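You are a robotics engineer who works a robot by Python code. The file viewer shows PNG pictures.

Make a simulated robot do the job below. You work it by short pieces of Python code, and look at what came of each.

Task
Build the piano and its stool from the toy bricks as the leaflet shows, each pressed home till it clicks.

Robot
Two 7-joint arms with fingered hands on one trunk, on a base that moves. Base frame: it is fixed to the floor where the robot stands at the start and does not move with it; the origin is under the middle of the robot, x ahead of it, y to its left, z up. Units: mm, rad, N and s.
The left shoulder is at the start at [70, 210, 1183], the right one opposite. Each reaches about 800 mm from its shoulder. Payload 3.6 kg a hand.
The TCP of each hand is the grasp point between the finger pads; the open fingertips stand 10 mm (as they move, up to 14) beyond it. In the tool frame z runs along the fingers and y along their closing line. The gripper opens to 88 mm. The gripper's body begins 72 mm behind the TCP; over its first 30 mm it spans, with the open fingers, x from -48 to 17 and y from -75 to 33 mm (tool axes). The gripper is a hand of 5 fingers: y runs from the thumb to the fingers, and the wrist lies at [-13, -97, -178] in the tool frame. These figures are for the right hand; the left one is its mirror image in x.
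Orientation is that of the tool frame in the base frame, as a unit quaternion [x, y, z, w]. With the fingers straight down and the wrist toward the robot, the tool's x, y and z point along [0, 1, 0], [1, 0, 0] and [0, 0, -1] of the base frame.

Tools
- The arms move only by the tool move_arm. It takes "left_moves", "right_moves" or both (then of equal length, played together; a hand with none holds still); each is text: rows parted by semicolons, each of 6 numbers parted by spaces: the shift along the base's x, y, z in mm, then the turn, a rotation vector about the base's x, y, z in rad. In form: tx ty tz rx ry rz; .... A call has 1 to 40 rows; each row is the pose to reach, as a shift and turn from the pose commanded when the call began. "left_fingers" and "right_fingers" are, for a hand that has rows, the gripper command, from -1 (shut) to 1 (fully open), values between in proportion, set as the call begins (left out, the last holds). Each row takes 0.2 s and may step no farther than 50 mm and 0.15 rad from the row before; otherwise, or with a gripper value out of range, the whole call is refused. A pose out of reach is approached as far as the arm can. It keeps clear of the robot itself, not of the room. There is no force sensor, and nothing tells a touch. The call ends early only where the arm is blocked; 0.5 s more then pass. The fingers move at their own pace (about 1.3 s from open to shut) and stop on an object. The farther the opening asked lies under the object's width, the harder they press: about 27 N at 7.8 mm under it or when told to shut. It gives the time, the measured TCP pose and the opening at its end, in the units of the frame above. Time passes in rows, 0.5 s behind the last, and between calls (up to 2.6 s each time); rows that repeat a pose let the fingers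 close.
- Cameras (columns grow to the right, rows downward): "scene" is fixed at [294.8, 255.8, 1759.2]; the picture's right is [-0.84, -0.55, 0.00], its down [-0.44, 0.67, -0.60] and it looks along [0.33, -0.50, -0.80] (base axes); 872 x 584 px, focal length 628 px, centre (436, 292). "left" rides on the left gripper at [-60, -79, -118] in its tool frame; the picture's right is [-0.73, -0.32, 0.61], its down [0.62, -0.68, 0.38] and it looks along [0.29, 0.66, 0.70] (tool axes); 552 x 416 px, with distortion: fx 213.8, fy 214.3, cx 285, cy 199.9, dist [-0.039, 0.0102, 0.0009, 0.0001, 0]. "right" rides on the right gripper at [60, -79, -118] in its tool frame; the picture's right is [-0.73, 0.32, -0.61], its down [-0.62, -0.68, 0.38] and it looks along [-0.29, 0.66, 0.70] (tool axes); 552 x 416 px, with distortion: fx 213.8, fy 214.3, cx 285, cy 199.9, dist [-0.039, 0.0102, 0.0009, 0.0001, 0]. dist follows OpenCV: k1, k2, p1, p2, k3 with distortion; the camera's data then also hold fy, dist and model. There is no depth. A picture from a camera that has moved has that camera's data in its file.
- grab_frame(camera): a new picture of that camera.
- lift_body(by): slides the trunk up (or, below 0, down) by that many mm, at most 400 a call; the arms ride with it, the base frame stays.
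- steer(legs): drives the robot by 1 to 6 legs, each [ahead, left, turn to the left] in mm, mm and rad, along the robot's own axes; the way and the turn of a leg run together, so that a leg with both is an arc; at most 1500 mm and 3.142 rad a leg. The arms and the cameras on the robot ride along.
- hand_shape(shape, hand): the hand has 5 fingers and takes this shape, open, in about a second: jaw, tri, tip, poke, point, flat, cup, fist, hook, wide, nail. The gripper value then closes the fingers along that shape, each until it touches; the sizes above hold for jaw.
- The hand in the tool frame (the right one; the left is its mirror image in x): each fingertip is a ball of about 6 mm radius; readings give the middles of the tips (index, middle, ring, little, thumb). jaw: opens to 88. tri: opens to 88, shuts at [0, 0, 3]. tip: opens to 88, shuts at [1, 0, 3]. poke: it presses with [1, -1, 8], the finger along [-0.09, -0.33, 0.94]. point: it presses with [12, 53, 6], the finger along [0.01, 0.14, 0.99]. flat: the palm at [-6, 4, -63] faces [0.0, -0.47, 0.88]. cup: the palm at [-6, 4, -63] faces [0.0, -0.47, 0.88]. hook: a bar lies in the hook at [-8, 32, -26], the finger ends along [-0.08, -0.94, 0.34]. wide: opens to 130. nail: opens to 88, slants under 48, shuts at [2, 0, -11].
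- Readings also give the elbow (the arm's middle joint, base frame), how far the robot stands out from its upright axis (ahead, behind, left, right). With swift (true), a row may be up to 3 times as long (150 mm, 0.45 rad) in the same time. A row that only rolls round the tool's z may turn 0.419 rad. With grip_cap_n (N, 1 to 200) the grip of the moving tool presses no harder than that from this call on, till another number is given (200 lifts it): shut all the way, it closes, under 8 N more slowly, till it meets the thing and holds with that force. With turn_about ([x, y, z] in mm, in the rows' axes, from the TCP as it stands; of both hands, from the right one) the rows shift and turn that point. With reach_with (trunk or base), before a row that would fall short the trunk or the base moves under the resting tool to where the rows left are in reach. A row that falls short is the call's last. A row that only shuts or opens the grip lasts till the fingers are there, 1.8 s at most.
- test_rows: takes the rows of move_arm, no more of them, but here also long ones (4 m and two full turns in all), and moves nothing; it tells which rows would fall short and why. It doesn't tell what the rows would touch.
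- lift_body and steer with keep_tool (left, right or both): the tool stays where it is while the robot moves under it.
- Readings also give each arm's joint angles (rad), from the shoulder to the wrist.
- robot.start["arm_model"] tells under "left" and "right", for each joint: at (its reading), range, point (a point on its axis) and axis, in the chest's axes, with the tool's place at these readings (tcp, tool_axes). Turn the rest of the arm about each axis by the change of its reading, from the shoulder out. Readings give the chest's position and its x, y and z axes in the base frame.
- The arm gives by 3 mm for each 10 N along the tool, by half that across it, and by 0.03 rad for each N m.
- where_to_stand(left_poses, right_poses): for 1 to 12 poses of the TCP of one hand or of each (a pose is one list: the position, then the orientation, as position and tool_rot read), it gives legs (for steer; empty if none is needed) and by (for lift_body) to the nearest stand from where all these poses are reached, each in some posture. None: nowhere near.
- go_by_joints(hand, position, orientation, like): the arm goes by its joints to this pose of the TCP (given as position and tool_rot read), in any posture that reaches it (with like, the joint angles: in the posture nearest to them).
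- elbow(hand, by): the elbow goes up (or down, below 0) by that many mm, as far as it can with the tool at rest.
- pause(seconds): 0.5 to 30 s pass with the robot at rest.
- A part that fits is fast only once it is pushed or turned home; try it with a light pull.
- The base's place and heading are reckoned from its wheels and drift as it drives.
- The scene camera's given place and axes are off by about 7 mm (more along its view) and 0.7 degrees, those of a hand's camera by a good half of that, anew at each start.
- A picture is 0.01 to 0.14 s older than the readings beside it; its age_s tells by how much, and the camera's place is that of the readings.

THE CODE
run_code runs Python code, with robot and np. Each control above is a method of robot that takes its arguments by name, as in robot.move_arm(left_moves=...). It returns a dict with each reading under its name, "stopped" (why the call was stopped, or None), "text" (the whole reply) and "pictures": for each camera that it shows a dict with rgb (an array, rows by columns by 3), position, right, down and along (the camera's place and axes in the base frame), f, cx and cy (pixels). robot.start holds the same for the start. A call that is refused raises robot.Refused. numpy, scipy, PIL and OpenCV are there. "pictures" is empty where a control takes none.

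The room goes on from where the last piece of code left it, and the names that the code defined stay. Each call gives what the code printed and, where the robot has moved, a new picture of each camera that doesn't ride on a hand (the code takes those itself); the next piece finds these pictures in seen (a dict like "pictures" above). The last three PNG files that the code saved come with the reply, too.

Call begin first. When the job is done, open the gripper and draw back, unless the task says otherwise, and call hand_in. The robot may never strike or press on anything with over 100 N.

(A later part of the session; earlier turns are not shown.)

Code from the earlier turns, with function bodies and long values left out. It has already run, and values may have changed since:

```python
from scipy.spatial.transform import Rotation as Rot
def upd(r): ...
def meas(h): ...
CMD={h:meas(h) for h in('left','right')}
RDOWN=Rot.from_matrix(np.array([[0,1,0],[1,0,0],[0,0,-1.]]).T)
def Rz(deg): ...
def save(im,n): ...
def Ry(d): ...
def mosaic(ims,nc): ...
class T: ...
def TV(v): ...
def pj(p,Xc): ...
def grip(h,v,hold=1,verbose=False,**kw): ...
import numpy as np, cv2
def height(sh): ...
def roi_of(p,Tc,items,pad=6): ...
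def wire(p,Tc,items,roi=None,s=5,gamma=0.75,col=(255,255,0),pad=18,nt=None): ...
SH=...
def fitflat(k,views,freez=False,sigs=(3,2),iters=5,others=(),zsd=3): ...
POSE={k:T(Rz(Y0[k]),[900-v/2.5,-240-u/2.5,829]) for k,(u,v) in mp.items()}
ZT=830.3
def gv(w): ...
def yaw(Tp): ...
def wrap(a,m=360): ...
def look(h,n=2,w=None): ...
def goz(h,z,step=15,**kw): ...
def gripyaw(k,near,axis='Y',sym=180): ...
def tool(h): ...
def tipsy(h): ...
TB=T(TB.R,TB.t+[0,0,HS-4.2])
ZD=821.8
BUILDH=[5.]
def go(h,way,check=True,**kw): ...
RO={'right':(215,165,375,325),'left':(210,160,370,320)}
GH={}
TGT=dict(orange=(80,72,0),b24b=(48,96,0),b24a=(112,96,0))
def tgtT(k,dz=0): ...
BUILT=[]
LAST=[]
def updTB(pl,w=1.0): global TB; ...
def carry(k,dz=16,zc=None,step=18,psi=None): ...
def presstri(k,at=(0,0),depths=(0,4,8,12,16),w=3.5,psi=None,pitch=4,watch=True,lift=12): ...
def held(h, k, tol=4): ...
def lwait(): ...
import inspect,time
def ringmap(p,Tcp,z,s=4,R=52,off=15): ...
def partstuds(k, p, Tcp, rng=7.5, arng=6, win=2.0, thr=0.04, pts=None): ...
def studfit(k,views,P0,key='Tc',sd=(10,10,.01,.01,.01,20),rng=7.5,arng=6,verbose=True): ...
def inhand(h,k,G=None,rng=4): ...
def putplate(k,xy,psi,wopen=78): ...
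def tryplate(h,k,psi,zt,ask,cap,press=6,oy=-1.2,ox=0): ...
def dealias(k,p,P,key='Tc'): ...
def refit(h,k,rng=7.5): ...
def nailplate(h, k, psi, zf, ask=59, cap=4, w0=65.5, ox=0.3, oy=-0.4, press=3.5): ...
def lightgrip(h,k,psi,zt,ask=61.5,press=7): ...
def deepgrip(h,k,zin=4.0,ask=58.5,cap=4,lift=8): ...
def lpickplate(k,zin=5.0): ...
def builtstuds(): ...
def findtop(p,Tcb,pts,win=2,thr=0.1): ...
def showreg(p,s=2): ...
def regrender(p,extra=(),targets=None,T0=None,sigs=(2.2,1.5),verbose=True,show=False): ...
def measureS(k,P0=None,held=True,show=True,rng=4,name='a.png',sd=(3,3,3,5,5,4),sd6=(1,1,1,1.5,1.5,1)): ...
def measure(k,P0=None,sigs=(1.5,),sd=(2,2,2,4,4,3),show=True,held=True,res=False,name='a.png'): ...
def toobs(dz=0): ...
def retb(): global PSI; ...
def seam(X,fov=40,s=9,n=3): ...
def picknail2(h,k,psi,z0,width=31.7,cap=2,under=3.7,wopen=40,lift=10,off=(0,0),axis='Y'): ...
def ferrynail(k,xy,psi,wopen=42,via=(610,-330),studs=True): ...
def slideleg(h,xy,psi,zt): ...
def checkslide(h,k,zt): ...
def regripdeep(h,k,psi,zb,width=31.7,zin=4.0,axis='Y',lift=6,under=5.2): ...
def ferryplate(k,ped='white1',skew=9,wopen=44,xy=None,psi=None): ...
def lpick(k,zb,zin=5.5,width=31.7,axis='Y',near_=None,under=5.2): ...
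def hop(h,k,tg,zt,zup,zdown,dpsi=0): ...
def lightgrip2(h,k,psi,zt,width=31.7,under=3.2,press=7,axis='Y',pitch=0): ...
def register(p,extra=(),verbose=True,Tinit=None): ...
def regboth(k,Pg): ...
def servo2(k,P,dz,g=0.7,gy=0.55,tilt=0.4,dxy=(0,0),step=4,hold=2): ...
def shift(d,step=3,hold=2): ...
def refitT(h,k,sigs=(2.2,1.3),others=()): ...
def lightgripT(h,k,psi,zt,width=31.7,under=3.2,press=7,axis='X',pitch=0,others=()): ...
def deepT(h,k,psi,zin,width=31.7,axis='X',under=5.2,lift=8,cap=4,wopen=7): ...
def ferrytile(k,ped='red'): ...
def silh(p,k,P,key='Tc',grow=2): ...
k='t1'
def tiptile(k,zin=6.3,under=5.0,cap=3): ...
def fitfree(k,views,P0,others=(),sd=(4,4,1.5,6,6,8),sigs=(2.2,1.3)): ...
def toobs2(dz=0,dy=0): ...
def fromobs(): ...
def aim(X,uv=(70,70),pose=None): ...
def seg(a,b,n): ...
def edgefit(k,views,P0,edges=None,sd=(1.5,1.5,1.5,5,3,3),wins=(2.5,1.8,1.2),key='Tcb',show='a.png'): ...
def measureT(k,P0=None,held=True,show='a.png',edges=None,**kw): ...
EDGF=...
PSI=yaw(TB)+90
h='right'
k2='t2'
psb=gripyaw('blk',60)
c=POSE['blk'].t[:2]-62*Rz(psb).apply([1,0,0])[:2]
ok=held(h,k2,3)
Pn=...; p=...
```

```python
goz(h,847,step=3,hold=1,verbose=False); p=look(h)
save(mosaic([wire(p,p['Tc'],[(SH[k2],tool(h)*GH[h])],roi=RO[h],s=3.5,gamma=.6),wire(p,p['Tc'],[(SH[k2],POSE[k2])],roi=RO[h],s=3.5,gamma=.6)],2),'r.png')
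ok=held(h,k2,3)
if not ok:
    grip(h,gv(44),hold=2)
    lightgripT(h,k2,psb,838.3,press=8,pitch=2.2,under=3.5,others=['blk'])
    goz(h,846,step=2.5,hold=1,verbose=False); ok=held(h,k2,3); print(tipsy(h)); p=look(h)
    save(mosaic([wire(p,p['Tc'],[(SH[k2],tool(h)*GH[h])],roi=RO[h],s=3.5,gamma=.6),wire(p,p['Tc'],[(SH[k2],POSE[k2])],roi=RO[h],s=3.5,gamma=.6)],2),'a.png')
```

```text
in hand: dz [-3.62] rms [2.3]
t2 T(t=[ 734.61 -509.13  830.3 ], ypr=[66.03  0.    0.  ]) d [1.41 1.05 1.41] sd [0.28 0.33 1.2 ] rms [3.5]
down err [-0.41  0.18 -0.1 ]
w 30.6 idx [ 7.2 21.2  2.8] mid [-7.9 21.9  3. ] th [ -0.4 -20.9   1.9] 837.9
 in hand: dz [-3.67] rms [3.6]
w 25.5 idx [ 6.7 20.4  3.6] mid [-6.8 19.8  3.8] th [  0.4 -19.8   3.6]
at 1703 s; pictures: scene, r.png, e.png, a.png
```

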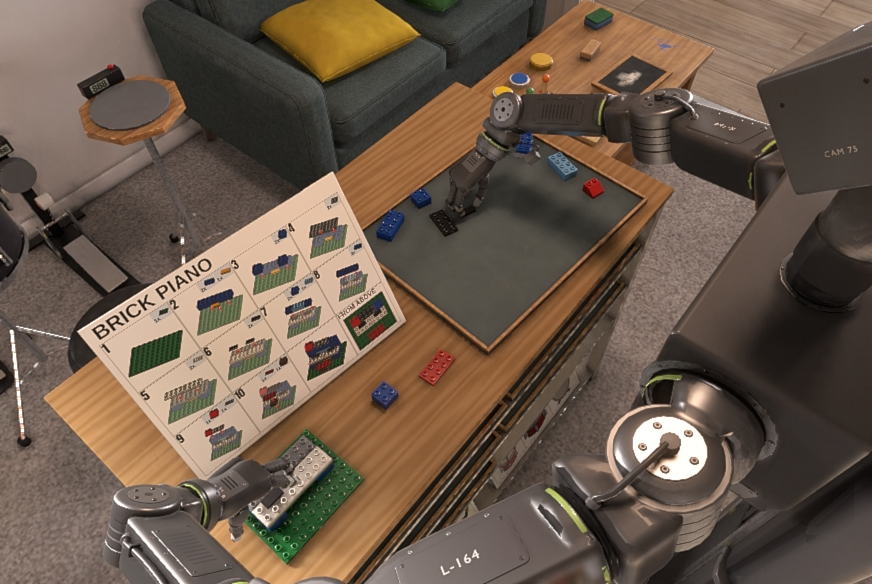

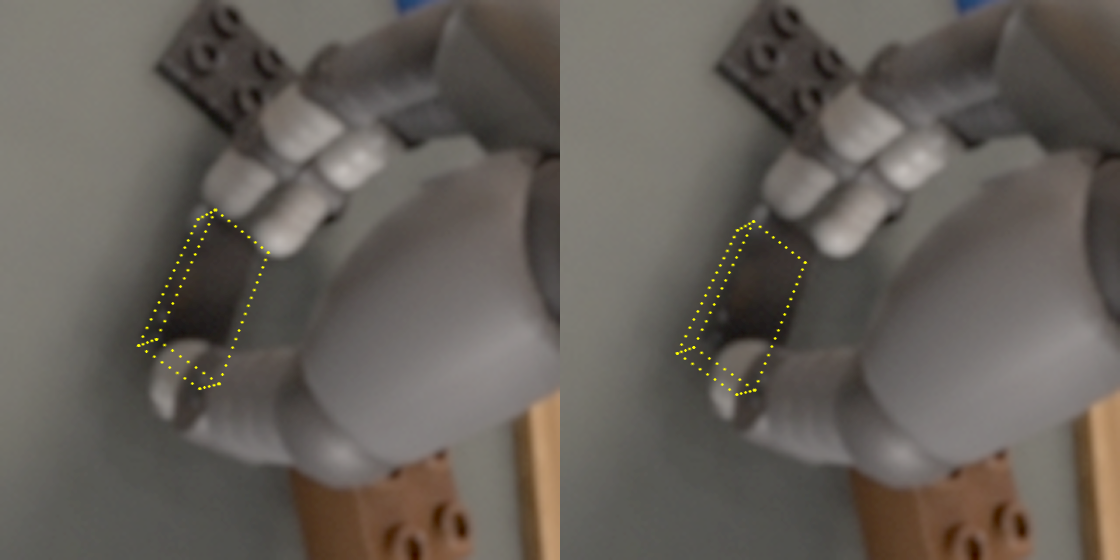

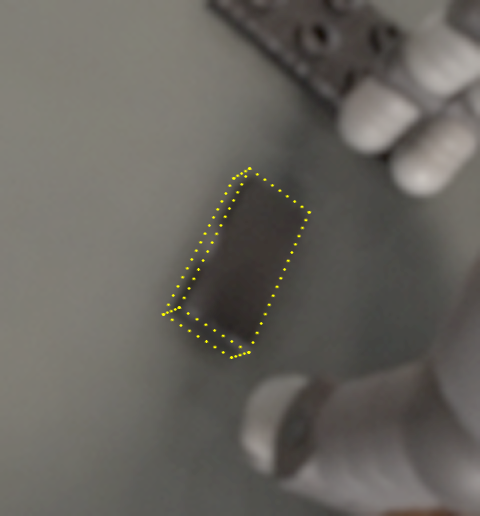

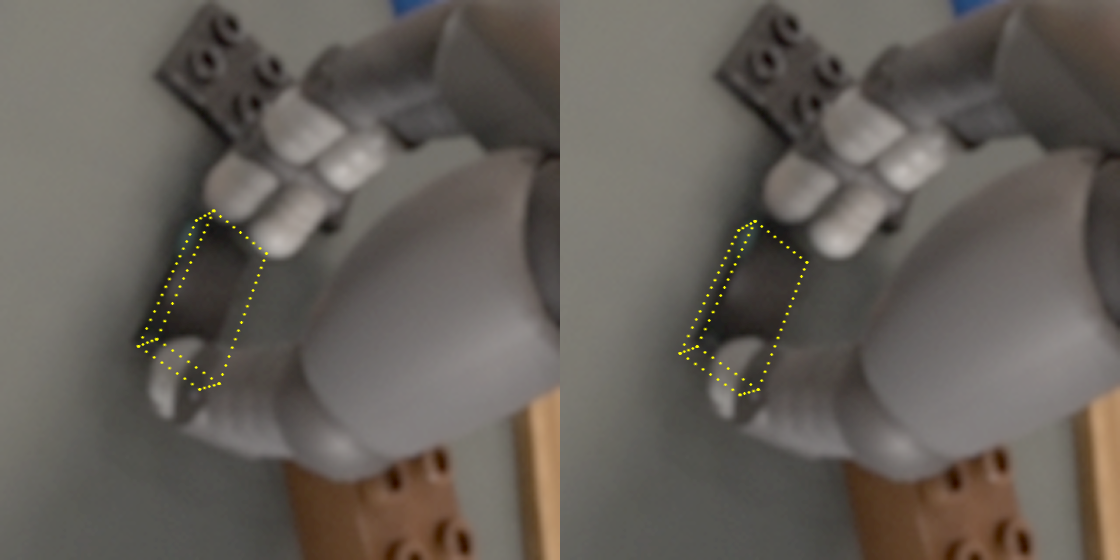

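```python
grip(h,gv(44),hold=2)
lightgripT(h,k2,psb,838.0,press=7,pitch=1,others=['blk'])
goz(h,847,step=3,hold=1,verbose=False); print(tipsy(h)); p=look(h)
save(mosaic([wire(p,p['Tc'],[(SH[k2],tool(h)*GH[h])],roi=RO[h],s=3.5,gamma=.6),wire(p,p['Tc'],[(SH[k2],POSE[k2])],roi=RO[h],s=3.5,gamma=.6)],2),'a.png')
def darktest(h,k,p):
    a=silh(p,k,tool(h)*GH[h],grow=0); b=silh(p,k,POSE[k],grow=0); I=p['rgb'].astype(float); ok=~p['mask']; red=I[...,0]-I[...,1]
    print('only-held',I[a&~b&ok].mean(0),'only-floor',I[b&~a&ok].mean(0),'both',I[a&b&ok].mean(0))
darktest(h,k2,p)
```

```text
t2 T(t=[ 736.56 -506.24  830.3 ], ypr=[66.66  0.    0.  ]) d [1.95 2.89 0.64] sd [0.28 0.24 1.29] rms [2.6]
down err [-0.68 -0.26  0.  ]
w 27.7 idx [ 7.3 21.1  4.1] mid [-7.6 21.1  4.7] th [  0.1 -20.6   3.6] 837.8
w 29.3 idx [ 7.3 21.1  4.1] mid [-6.2 20.6  3.4] th [  1.1 -22.3   2.8]
only-held [21.27 18.94 17.06] only-floor [27.81 26.34 23.48] both [18.18 15.74 14.31]
at 1713 s; pictures: scene, e.png, a.png
```

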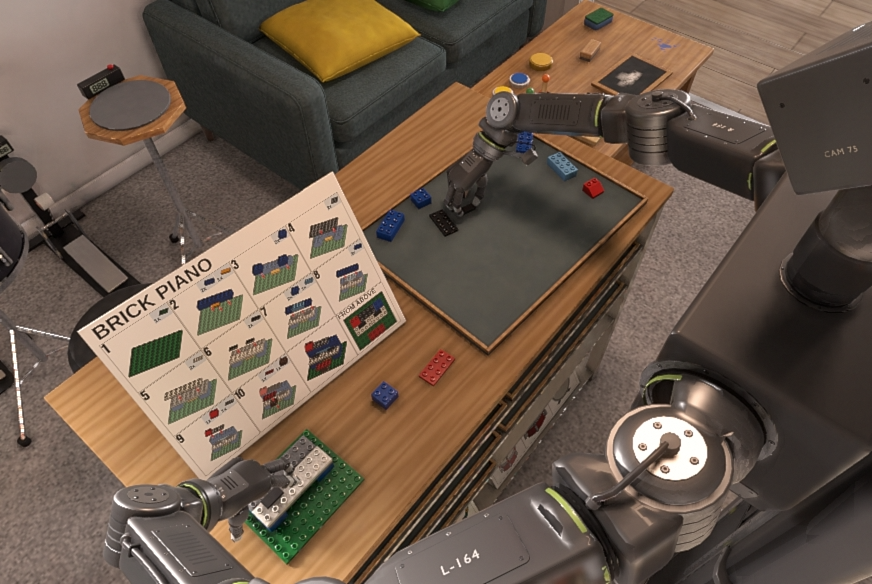

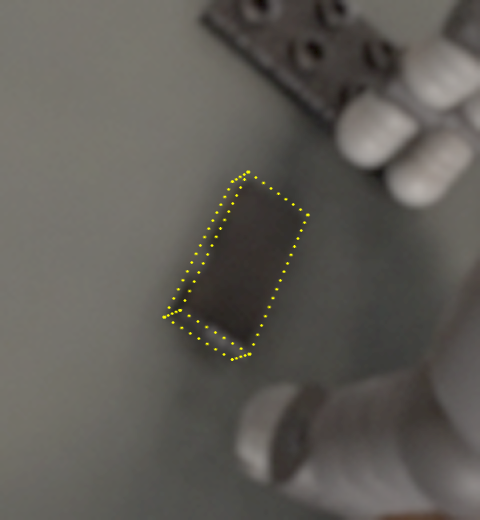

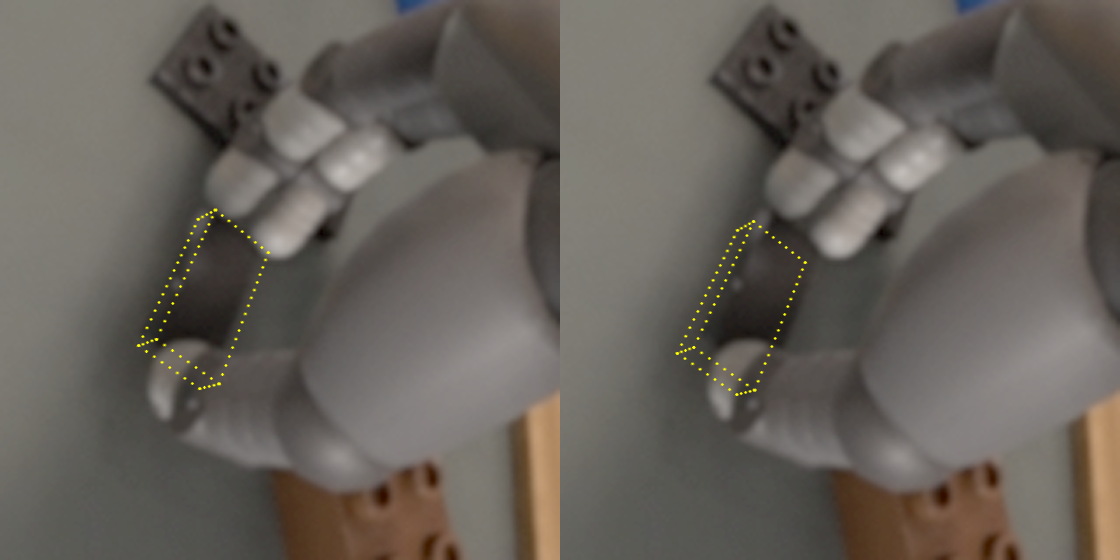

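```python
hop(h,k2,POSE['blk'].t[:2],847,853.5,849.6,dpsi=wrap(yaw(POSE['blk'])+90-yaw(POSE[k2]),180))
Pn=tool(h)*GH[h]; POSE[k2]=T(Rz(yaw(Pn)),np.r_[Pn.t[:2],ZT+11])
grip(h,gv(42),hold=3); go(h,[(CMD[h][0]+[0,0,12],None),(CMD[h][0]+[0,0,20]+CMD[h][1].apply([-14,0,0]),None)],step=8,hold=1,verbose=False)
p=look(h); fitflat(k2,[p],sigs=(2,1.2),others=['blk'])
save(mosaic([wire(p,p['Tc'],[(SH[k2],POSE[k2])],s=4,gamma=.5,pad=50),wire(p,p['Tc'],[],roi=roi_of(p,p['Tc'],[(SH[k2],POSE[k2])],50),s=4,gamma=.45)],2),'a.png')
```

```text
t2 T(t=[ 760.68 -451.86  841.3 ], ypr=[61.36  0.    0.  ]) d [ 0.77  1.48 -2.51] sd [0.2  0.17 0.71] rms [3.9]
at 1719 s; pictures: scene, a.png
```

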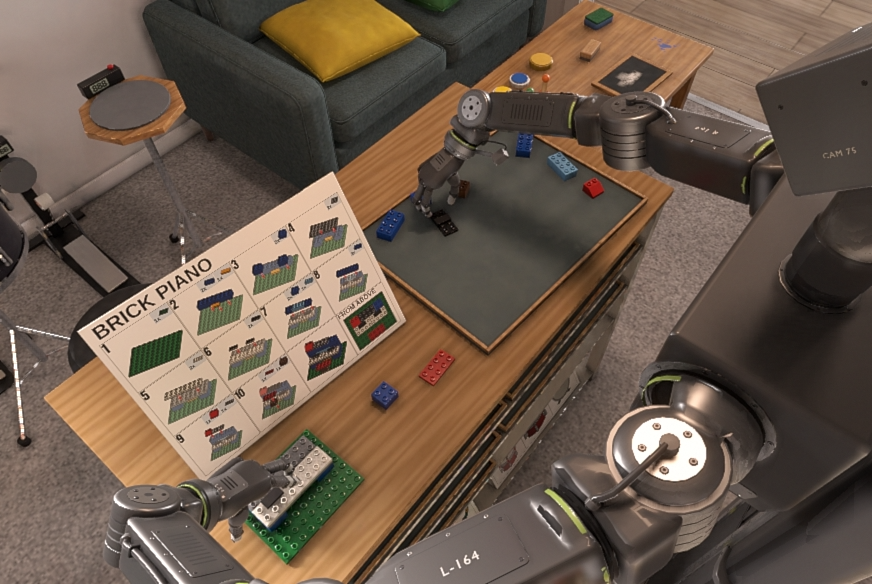

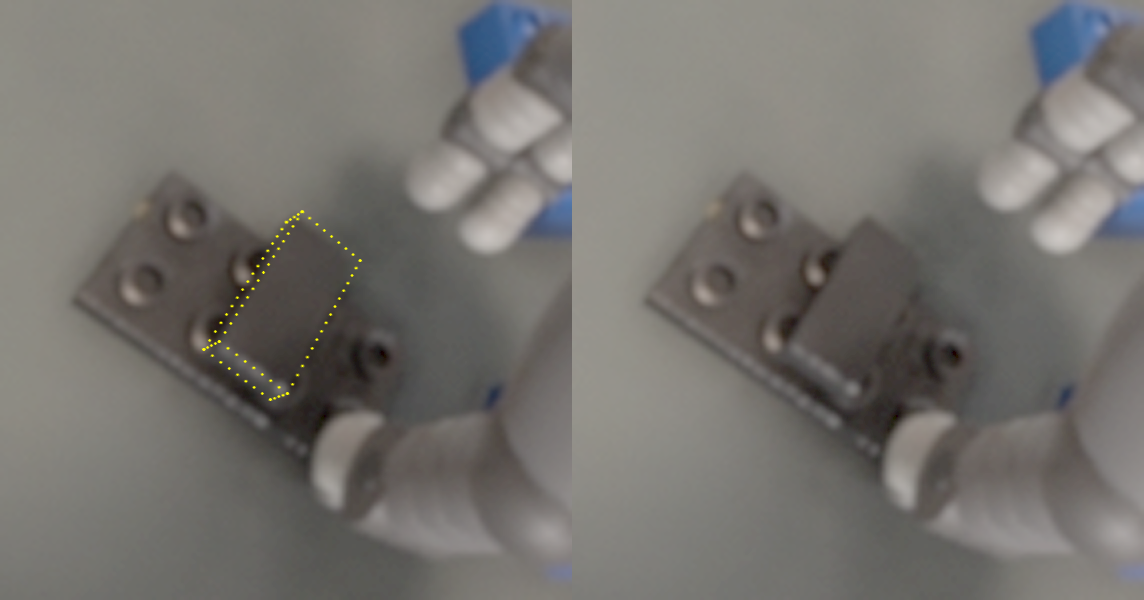

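```python
POSE[k2]=T(Rz(63),[760.3,-452.4,ZT+11])
deepT(h,k2,63,4.9)
ferrytile(k2)
```

```text
down err [ 0.36 -0.97 -0.5 ]
w 28.5 idx [ 7.  20.1  3.1] mid [-8.2 19.6  2.6] th [ -0.2 -21.3   2.5]
 in hand: dz [5.21] rms [2.2]
red studs [8] score [np.float32(0.42)] px 0.13 d [ 0.59 -1.05 -0.   -0.   -0.    2.6 ]
T(t=[ 592.1  -176.82  821.8 ], ypr=[87.2  0.   0. ])
 in hand: dz [-5.29] rms [5.4]
right at [ 592.5 -177.2  837. ] err [ 0.1  -0.36  0.4 ] rot err [ 0.08  0.08 -0.11] w 29.3 t 1733.7
t2 T(t=[ 593.55 -174.17  832.8 ], ypr=[1.79 0.   0.  ]) d [1.45 2.66 4.59] sd [0.25 0.18 0.96] rms [3.1]
at 1739 s; pictures: scene, e.png, a.png
```

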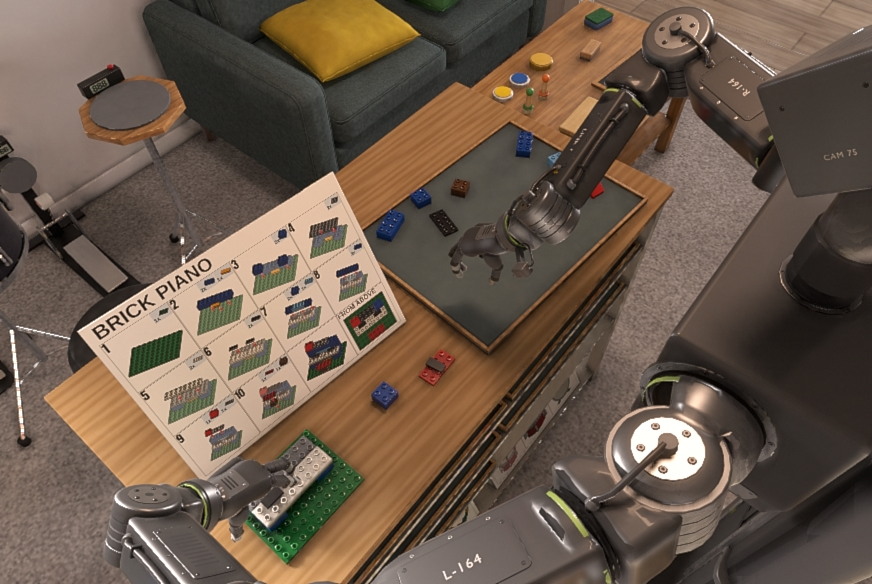

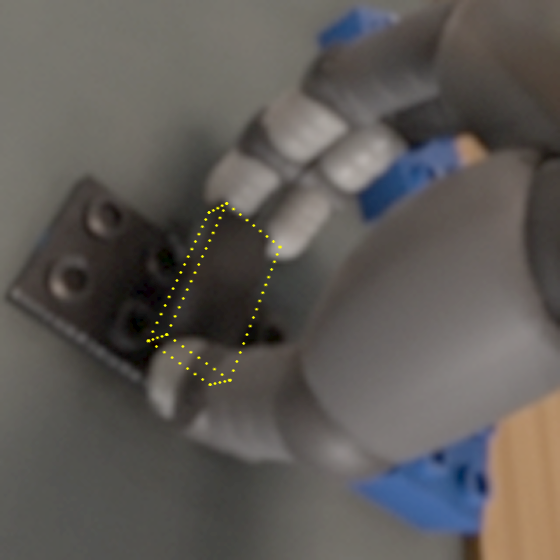

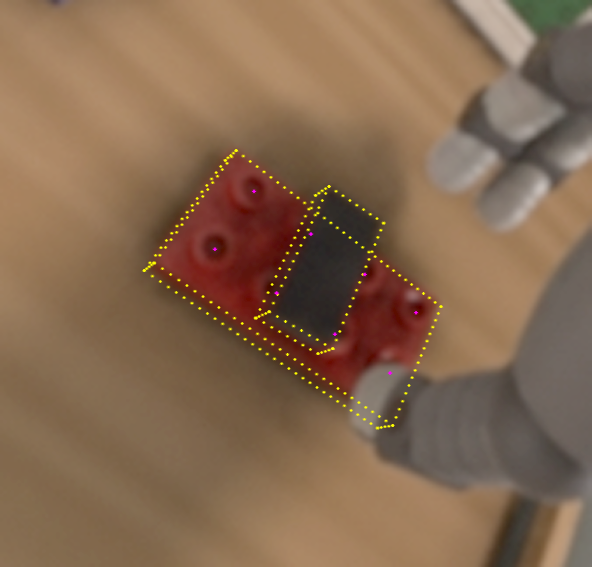

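```python
h='left'; k='t2'; Q=Rz(PSI+5)*RDOWN
go(h,[((600,-40,895),Q),(np.r_[POSE[k].t[:2],885],Q),(np.r_[POSE[k].t[:2]+Q.apply([10,0,0])[:2],861],Q)],step=30,fingers=gv(44),hold=2,verbose=False)
p=look(h); m0=p['mask'].copy(); p['mask']=m0|silh(p,k,POSE[k]); Pn=studfit('red',[p],POSE['red'],rng=4); POSE['red']=T(Rz(yaw(Pn)),np.r_[Pn.t[:2],ZD]); p['mask']=m0
fitflat(k,[p],sigs=(2,1.2),others=['red']); save(wire(p,p['Tc'],[(SH[k],POSE[k]),(SH['red'],POSE['red'])],s=4,gamma=.6,pad=30),'r.png')
deepT(h,k,PSI,5.5)
go('left',[(np.r_[CMD['left'][0][:2],872],None),((585,-30,874),Rz(PSI-60)*RDOWN)],step=13,astep=0.1,verbose=False)
carry(k,dz=12,psi=PSI-90,step=14,zc=886); toobs2(0,0)
Tn=aim(TB(np.array(TGT[k],float)+[0,0,8]),(88,95))
P=measureT(k,sd=(2,2,2,5,4,4),wins=(3,2,1.3)); print(tipsy('left'),GH['left'])
```

```text
red studs [3] score [np.float32(0.38)] px 0.12 d [ 1.76  0.11  0.   -0.   -0.    0.91]
t2 T(t=[ 591.55 -173.31  832.8 ], ypr=[3.61 0.   0.  ]) d [-1.99  0.86  1.82] sd [0.22 0.1  0.52] rms [4.4]
down err [ 0.65 -0.11  0.8 ]
w 28.9 idx [-6.9 20.6  3.7] mid [ 7.4 19.4  2.6] th [ -0.2 -21.6   2.3]
 in hand: dz [-4.44] rms [4.5]
turn 0.9307046551890332 to [674.53 -50.54 880.68] leaflet/table (28, 32) hands 45 ik [ 1.18 -0.26 -1.95  1.2   0.17 -1.25  1.71]
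t2 edges [-1.43  0.41  9.9   6.19  5.5   0.33] sd [0.27 0.09 0.11 0.6  1.38 1.03] n [19, 23] px 0.21
w 28.1 idx [-7.9 19.2  2.8] mid [ 7.4 19.4  2.6] th [ -0.1 -21.1   2.1] T(t=[-0.59 -0.3   6.82], ypr=[  89.62   -5.25 -173.46])
at 1759 s; pictures: scene, r.png, e.png, a.png
```

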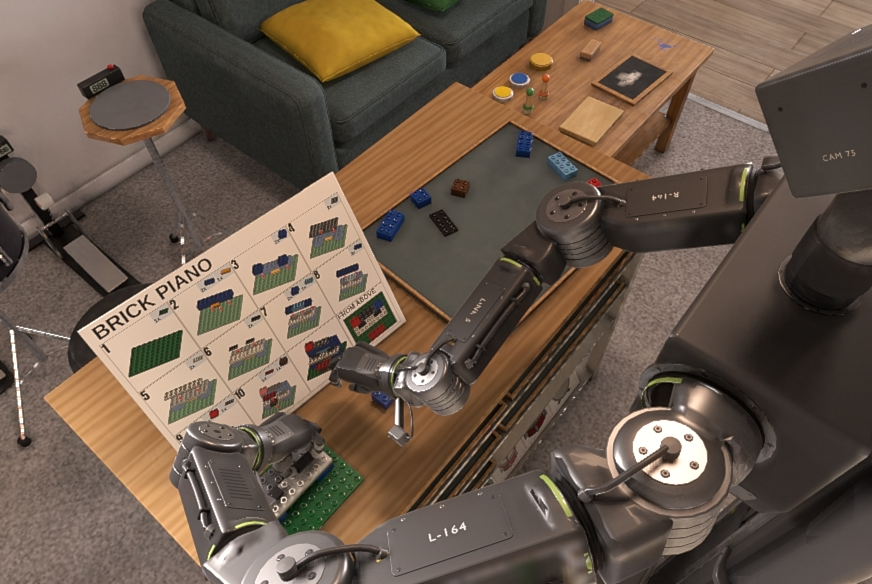

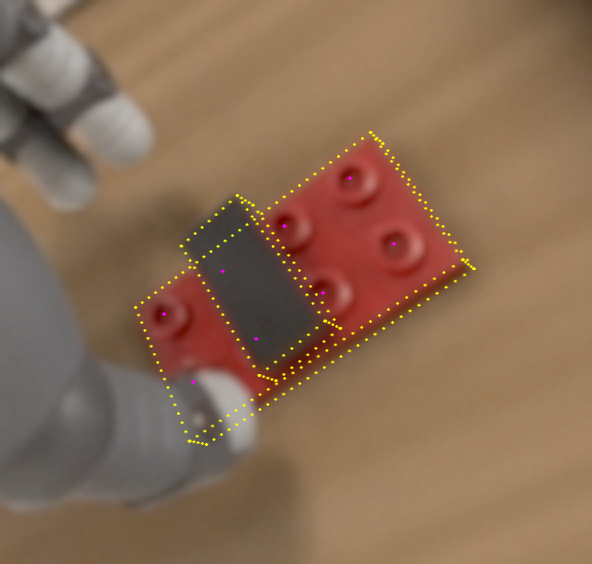

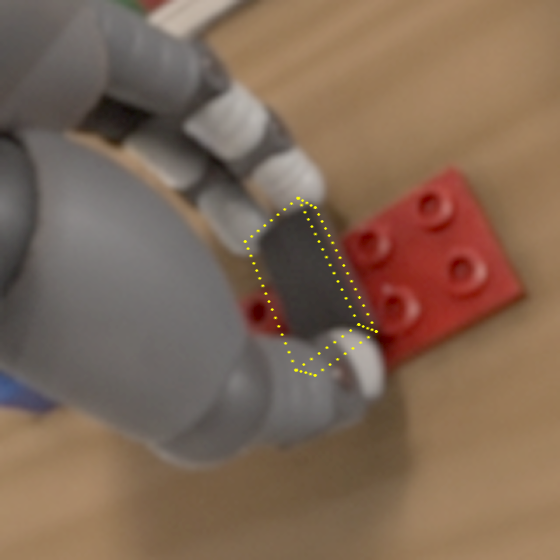

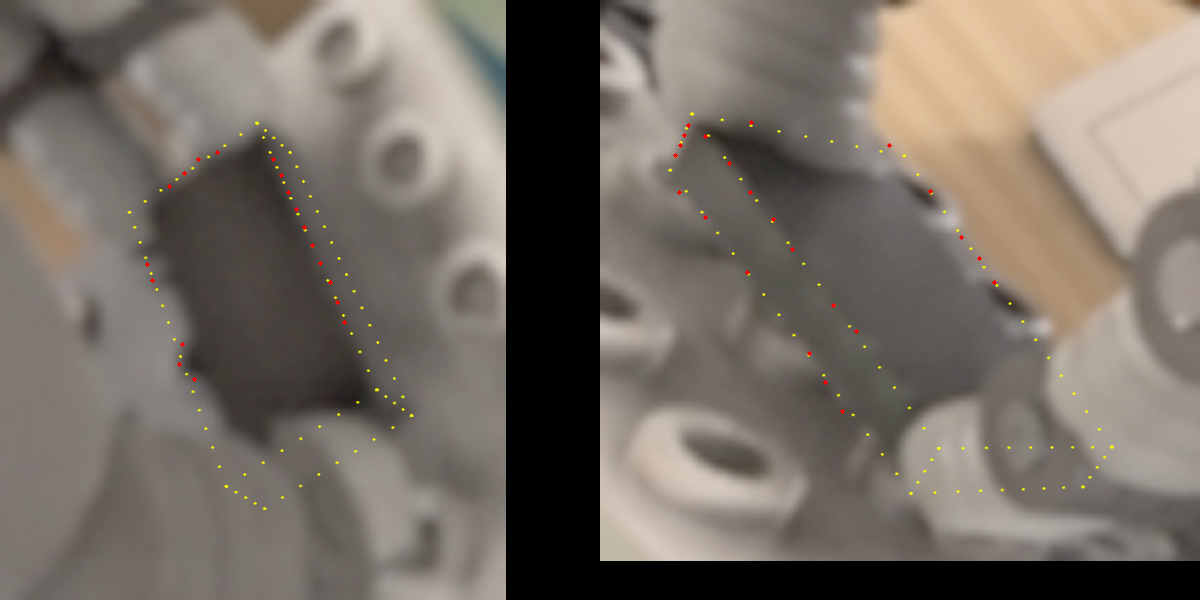

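```python
src=inspect.getsource(edgefit)
src=src.replace("n=np.array([-t[1],t[0]])","n=np.array([-t[1],t[0]]); n*=np.sign(n@(u-pj(p,M(np.array([0,0,height(SH[k])])))))")
src=src.replace("g=np.linalg.norm(prof[10:]-prof[:-10],axis=1);","dg=prof[10:]-prof[:-10]; g=np.linalg.norm(dg,axis=1)*(dg.sum(1)>0); g=g*np.exp(-np.maximum(0,prof[:-10].mean(1)-prof[:15].mean()-6)/8);")
exec(src.replace("def edgefit","def edgefit2"))
P0=T(Rot.from_euler('xyz',[-4,3,0],degrees=True),tgtT(k).t+[-1.2,-0.8,10])
for f in(edgefit2,):
    Pe=f(k,LAST,P0,sd=(2,2,2,5,3,3),wins=(2.5,1.8,1.3)); Pe=f(k,LAST,Pe,sd=(2,2,2,5,3,3),wins=(1.5,1.3))
```

```text
t2 edges [-0.94 -0.55  8.46 -3.19  5.47 -1.05] sd [0.24 0.11 0.1  0.48 0.99 0.9 ] n [25, 24] px 0.38
t2 edges [-0.91 -0.56  8.44 -3.28  5.77 -0.84] sd [0.23 0.1  0.11 0.49 0.98 0.88] n [25, 25] px 0.35
at 1759 s; pictures: a.png
```

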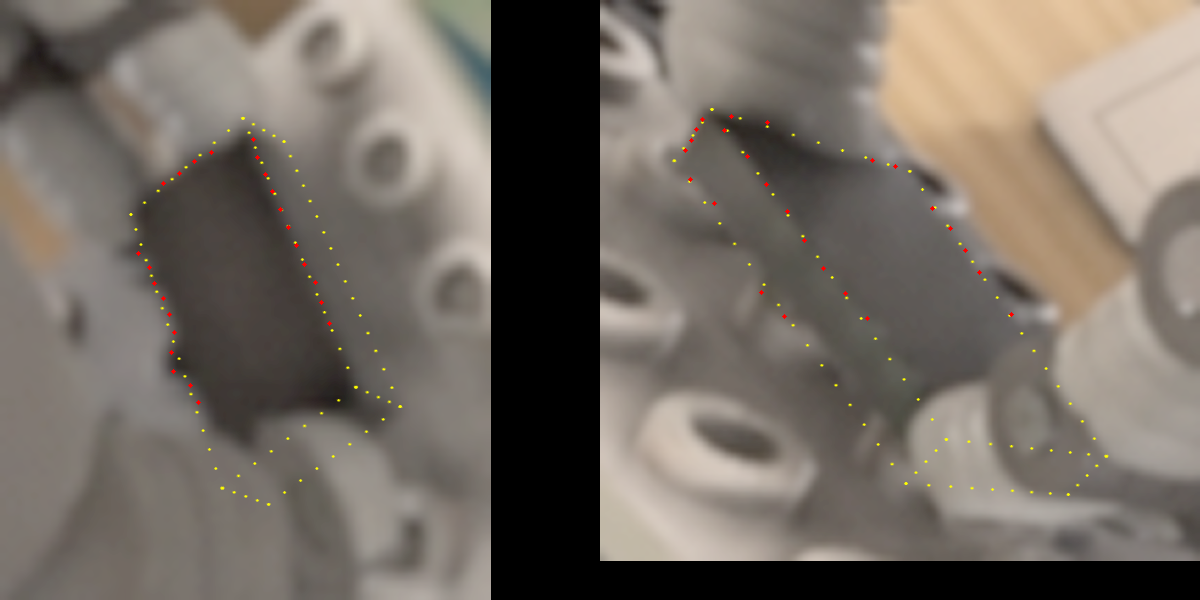

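```python
edgefit=edgefit2; P=Pe
servo2(k,P,7.0,g=.9,gy=.5,tilt=.75); print('err',meas('left')[0]-CMD['left'][0]); P=measureT(k,wins=(1.8,1.4,1.2),sd=(1,1,1,2.5,2,2)); print(GH['left'],tipsy('left'))
```

```text
err [0.11 0.73 0.75]
t2 edges [ 0.52 -0.8   7.93 -3.79  2.45 -0.28] sd [0.24 0.11 0.13 0.62 1.   0.92] n [25, 20] px 0.29
T(t=[-2.23  0.02  8.21], ypr=[ 90.81  -6.51 174.07]) w 28.0 idx [-7.9 19.2  2.8] mid [ 7.1 18.9  2.7] th [ -0.1 -21.1   2.1]
at 1760 s; pictures: scene, a.png
```

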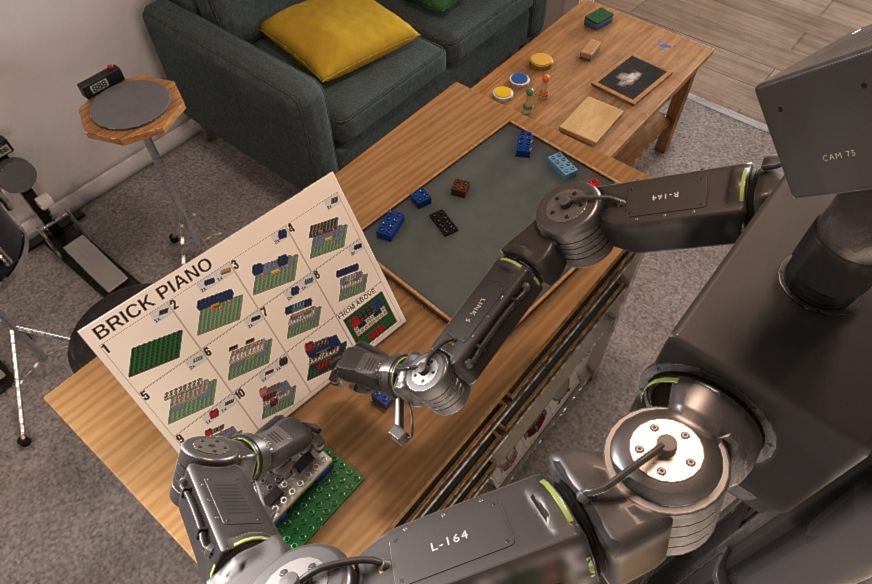

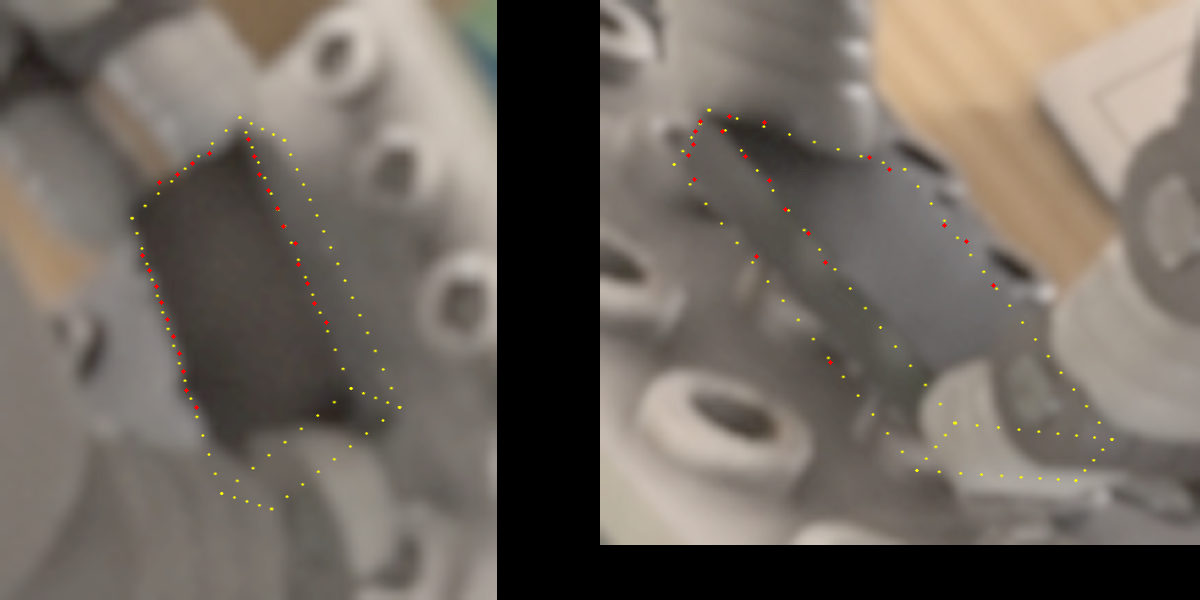

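```python
servo2(k,P,6.6,g=.7,gy=.5,tilt=.55); print('err',meas('left')[0]-CMD['left'][0]); P=measureT(k,wins=(1.8,1.4,1.2),sd=(1,1,1,2.5,2,2)); print(GH['left'],tipsy('left'))
```

```text
err [-0.71 -0.4  -0.44]
t2 edges [ 1.34 -0.66  7.25 -3.5   0.92  0.08] sd [0.26 0.12 0.14 0.55 0.98 0.95] n [25, 14] px 0.21
T(t=[-2.8   0.2   7.95], ypr=[ 90.54  -6.62 172.4 ]) w 28.0 idx [-7.9 19.2  2.8] mid [ 7.1 18.9  2.7] th [ -0.1 -21.1   2.1]
at 1761 s; pictures: scene, a.png
```

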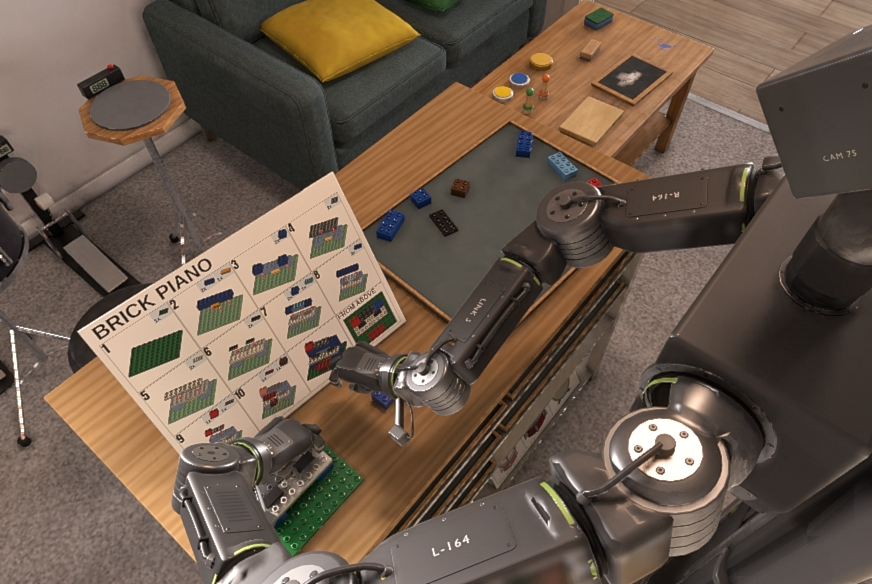

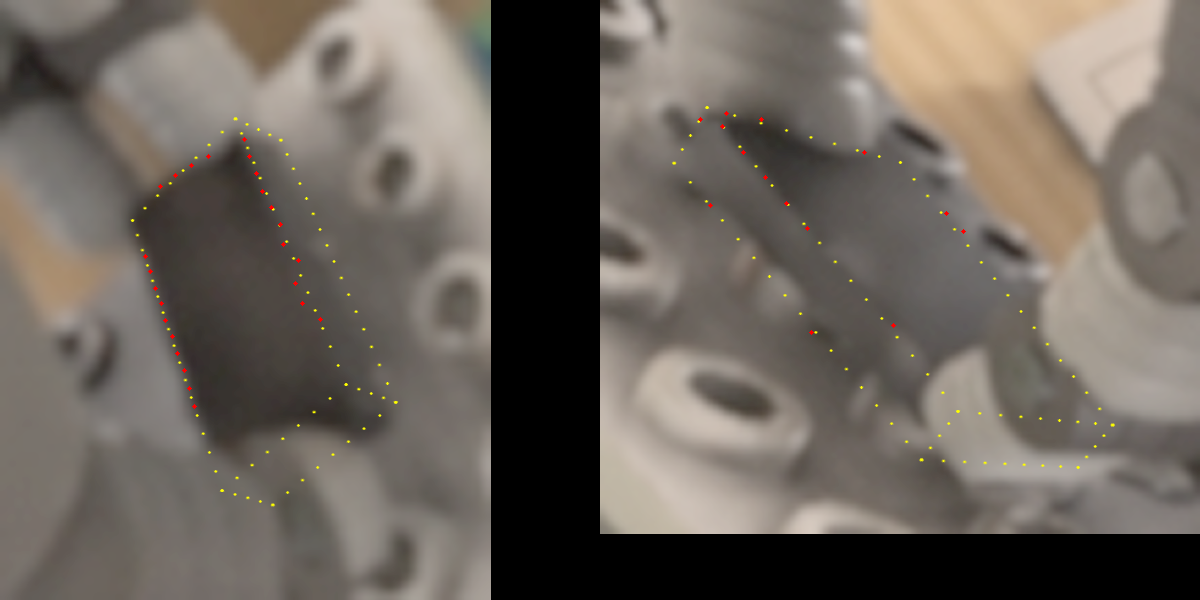

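```python
def enh(p,P,k,pad=14,size=760,lo=10,hi=70,draw=True,key='Tcb',sat=2.5):
    roi=roi_of(p,p[key],[(SH[k],P)],pad); sc=size/max(roi[2]-roi[0],roi[3]-roi[1]); I=p['rgb'].astype(np.float32)[roi[1]:roi[3],roi[0]:roi[2]]
    I=cv2.resize(I,None,fx=sc,fy=sc,interpolation=cv2.INTER_LANCZOS4); L=I.mean(2,keepdims=True); I=L+sat*(I-L)
    im=np.ascontiguousarray((np.clip((I-lo)/(hi-lo),0,1)**0.8*255).astype(np.uint8))
    if draw:
        nx,ny=SH[k][:2]
        for sx in(-1,1):
            for sy in(-1,1):
                for z in(0,height(SH[k])):
                    u=(pj(p,(p[key].inv()*P)(np.array([sx*(8*nx-.15),sy*(8*ny-.15),z])))-np.array(roi[:2])+0.5)*sc-0.5
                    cv2.circle(im,tuple(int(v) for v in np.round(u)),4,(255,255,0) if z else (255,0,255),-1)
    return im,roi,sc
outs=[enh(p,P,k) for p in LAST]; save(mosaic([o[0] for o in outs],2),'a.png'); print([o[1:] for o in outs],[o[0].shape for o in outs])
```

```text
[((267, 198, 334, 279), 9.382716049382717), ((33, 44, 146, 145), 6.725663716814159)] [(760, 629, 3), (679, 760, 3)]
at 1761 s; pictures: a.png
```

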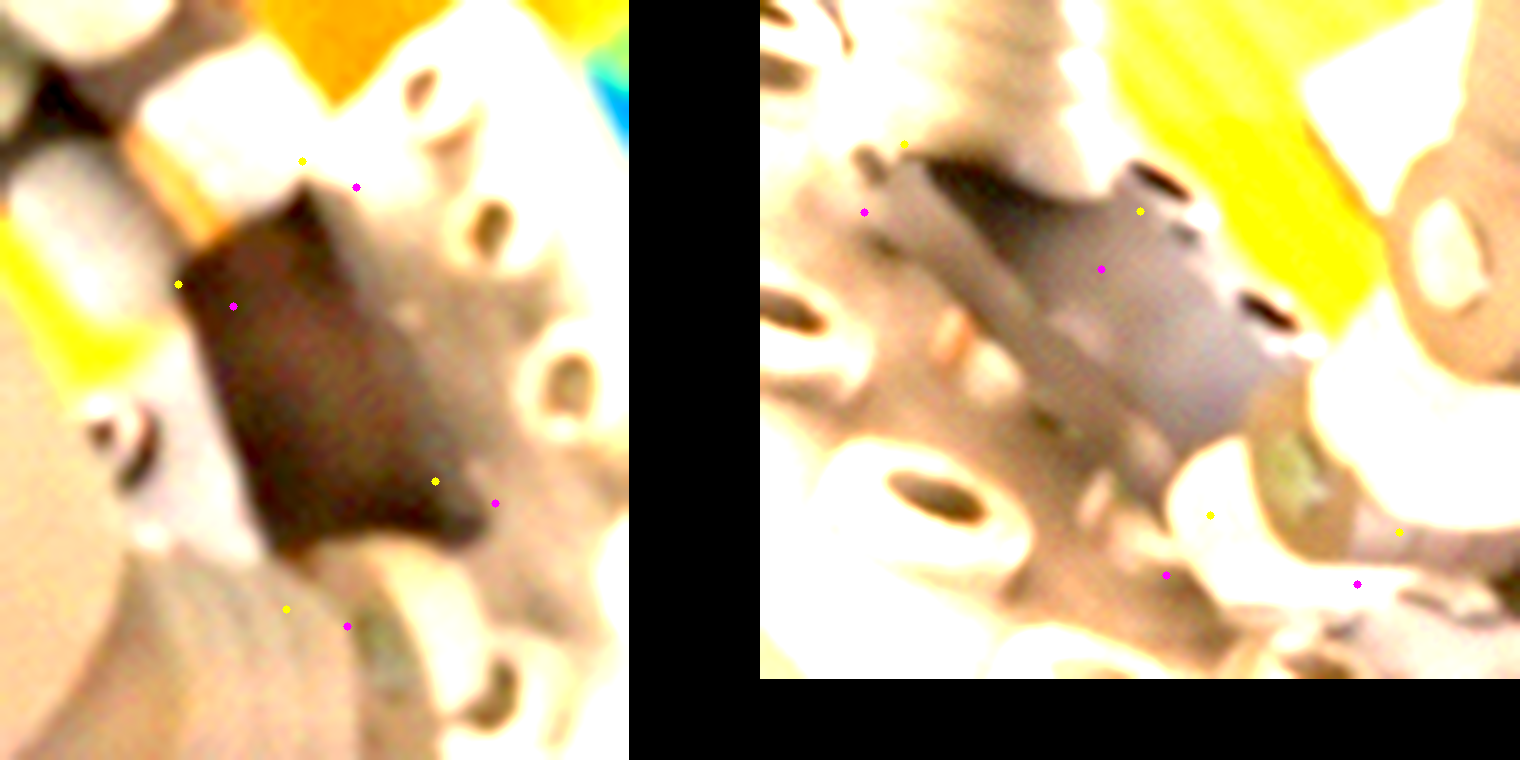

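```python
shift([-0.5,0.35,-1.4],step=1); print('err',meas('left')[0]-CMD['left'][0]); P=measureT(k,wins=(1.8,1.4,1.2),sd=(.7,.7,.7,1.5,1.5,1.5),show=None); print(GH['left'],tipsy('left'))
outs=[enh(p,P,k,hi=80) for p in LAST]; save(mosaic([o[0] for o in outs],2),'a.png')
```

```text
err [-0.61 -0.36  0.46]
t2 edges [ 1.13 -0.26  6.98 -1.96  3.78 -0.55] sd [0.26 0.14 0.13 0.54 0.87 0.87] n [19, 19] px 0.32
T(t=[-2.86  0.63  7.79], ypr=[ 91.4   -9.31 173.8 ]) w 28.6 idx [-6.7 18.5  4.1] mid [ 7.1 18.9  2.7] th [ -1.2 -21.5   2.5]
at 1763 s; pictures: scene, a.png
```

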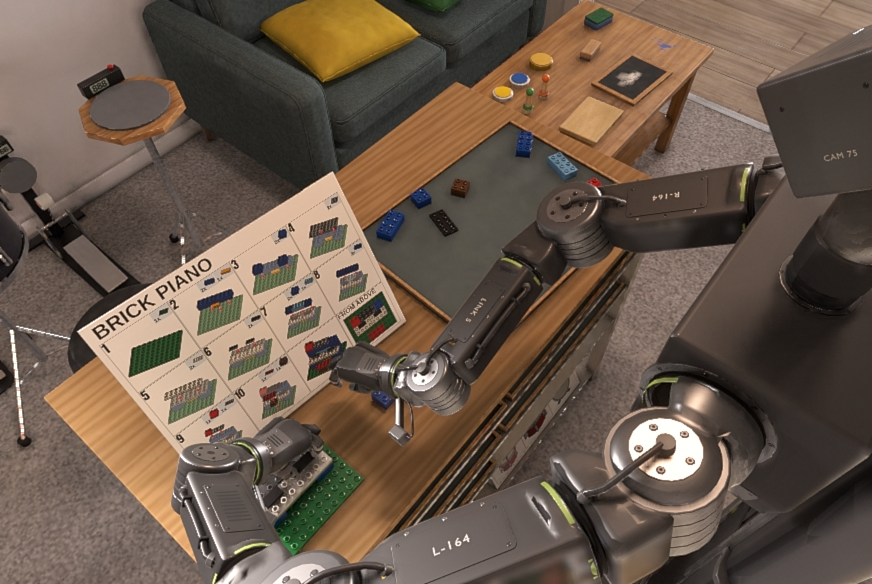

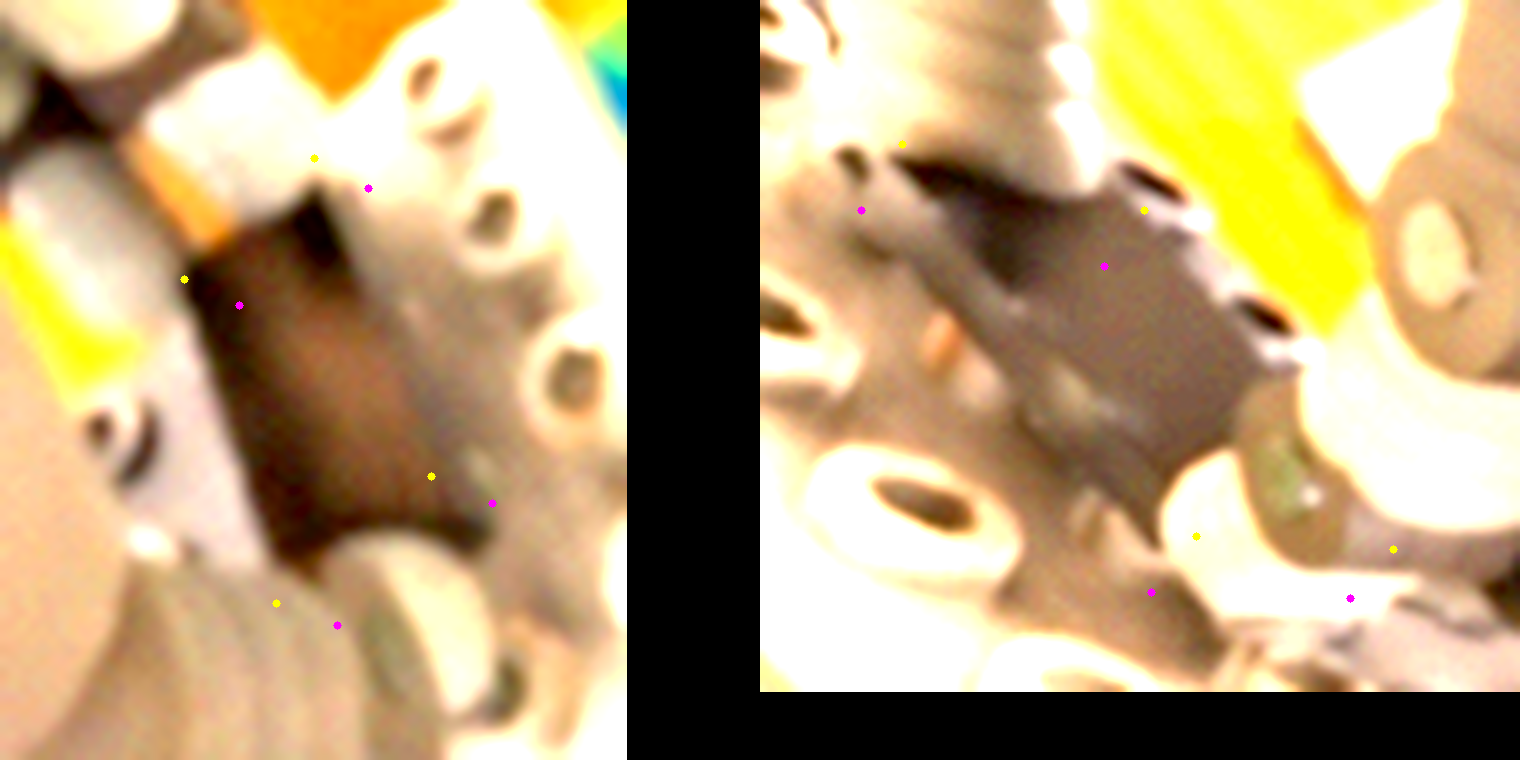

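```python
shift([0,0,0.6]); grip('left',gv(33),hold=4); print(tipsy('left'))
goz('left',CMD['left'][0][2]+2.5,verbose=False); grip('left',gv(40),hold=2); goz('left',CMD['left'][0][2]+18,step=6,verbose=False)
go('left',[(CMD['left'][0]+TB.q.apply([-6,16,2]),Rz(PSI-90)*RDOWN)],step=8,hold=1,verbose=False)
P=measureT(k,P0=tgtT(k,3.9),held=False,edges=EDGF,sd=(1.5,1.5,1.5,5,3,3))
```

```text
w 32.9 idx [-7.7 21.7  2.8] mid [ 6.2 22.1  2.8] th [ -0.2 -22.9   1.9]
t2 edges [ 0.7   0.35  3.47 -2.69 -1.22 -4.5 ] sd [0.1  0.12 0.1  0.57 0.36 0.56] n [18, 32] px 0.3
at 1769 s; pictures: scene, a.png
```

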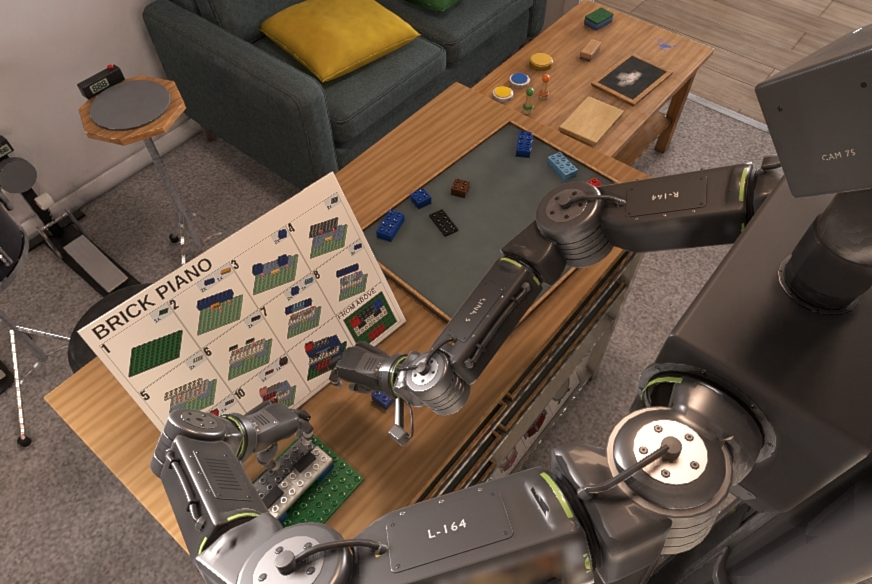

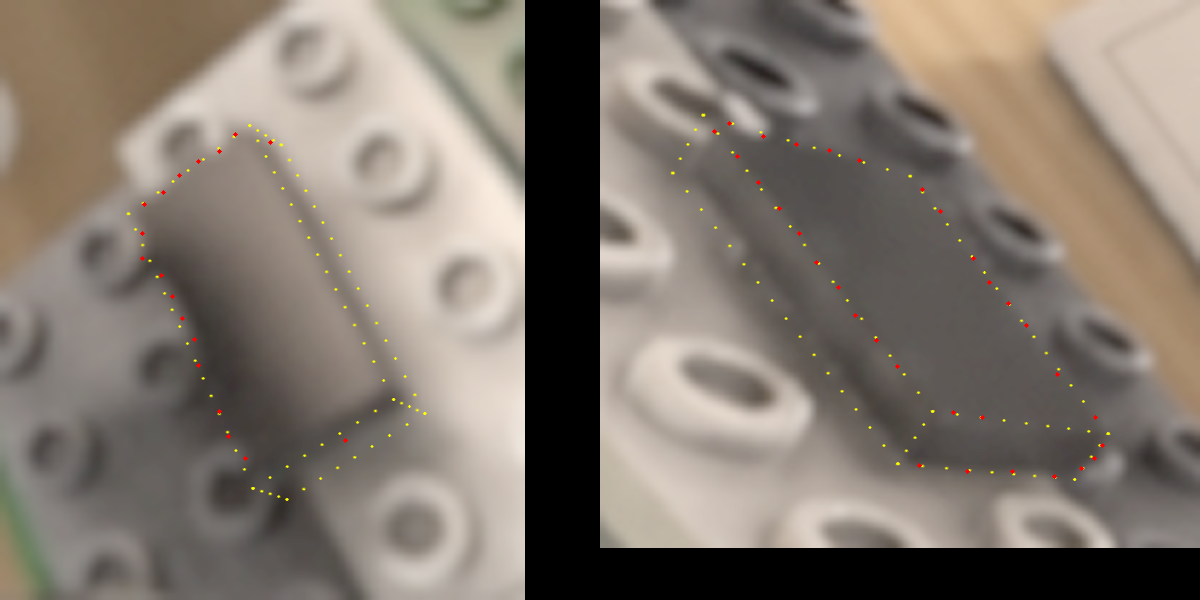

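```python
updTB(LAST[0]); PSI=yaw(TB)+90
goz('left',CMD['left'][0][2]+4,verbose=False); upd(robot.hand_shape(shape='tip',hand='left'))
ims=presstri(k,at=(0.3,0.9),depths=(-3,-1.5,0,1.5),w=2,psi=PSI-90,pitch=3)
save(mosaic(ims,2),'e.png')
shift([-8,22,6],step=10)
P=measureT(k,P0=tgtT(k,0),held=False,edges=EDGF,sd=(1.5,1.5,1.5,5,3,3),wins=(1.8,1.3,1.2))
```

```text
t2 (0.3, 0.9) d-3: z+5.4 F8 | d-1.5: z+5.2 F12 | d0: z+5.6 F19 | d1.5: z+5.3 F23 | w 3.4 idx [-0.4  7.5  3.1] mid [  8.   -3.2 -38.9] th [-0.2 -7.7  1.7]
t2 edges [-0.37  2.2   0.63 12.66  3.19 -2.18] sd [0.13 0.11 0.14 0.82 0.67 0.49] n [19, 25] px 0.33
at 1782 s; pictures: scene, e.png, a.png
```

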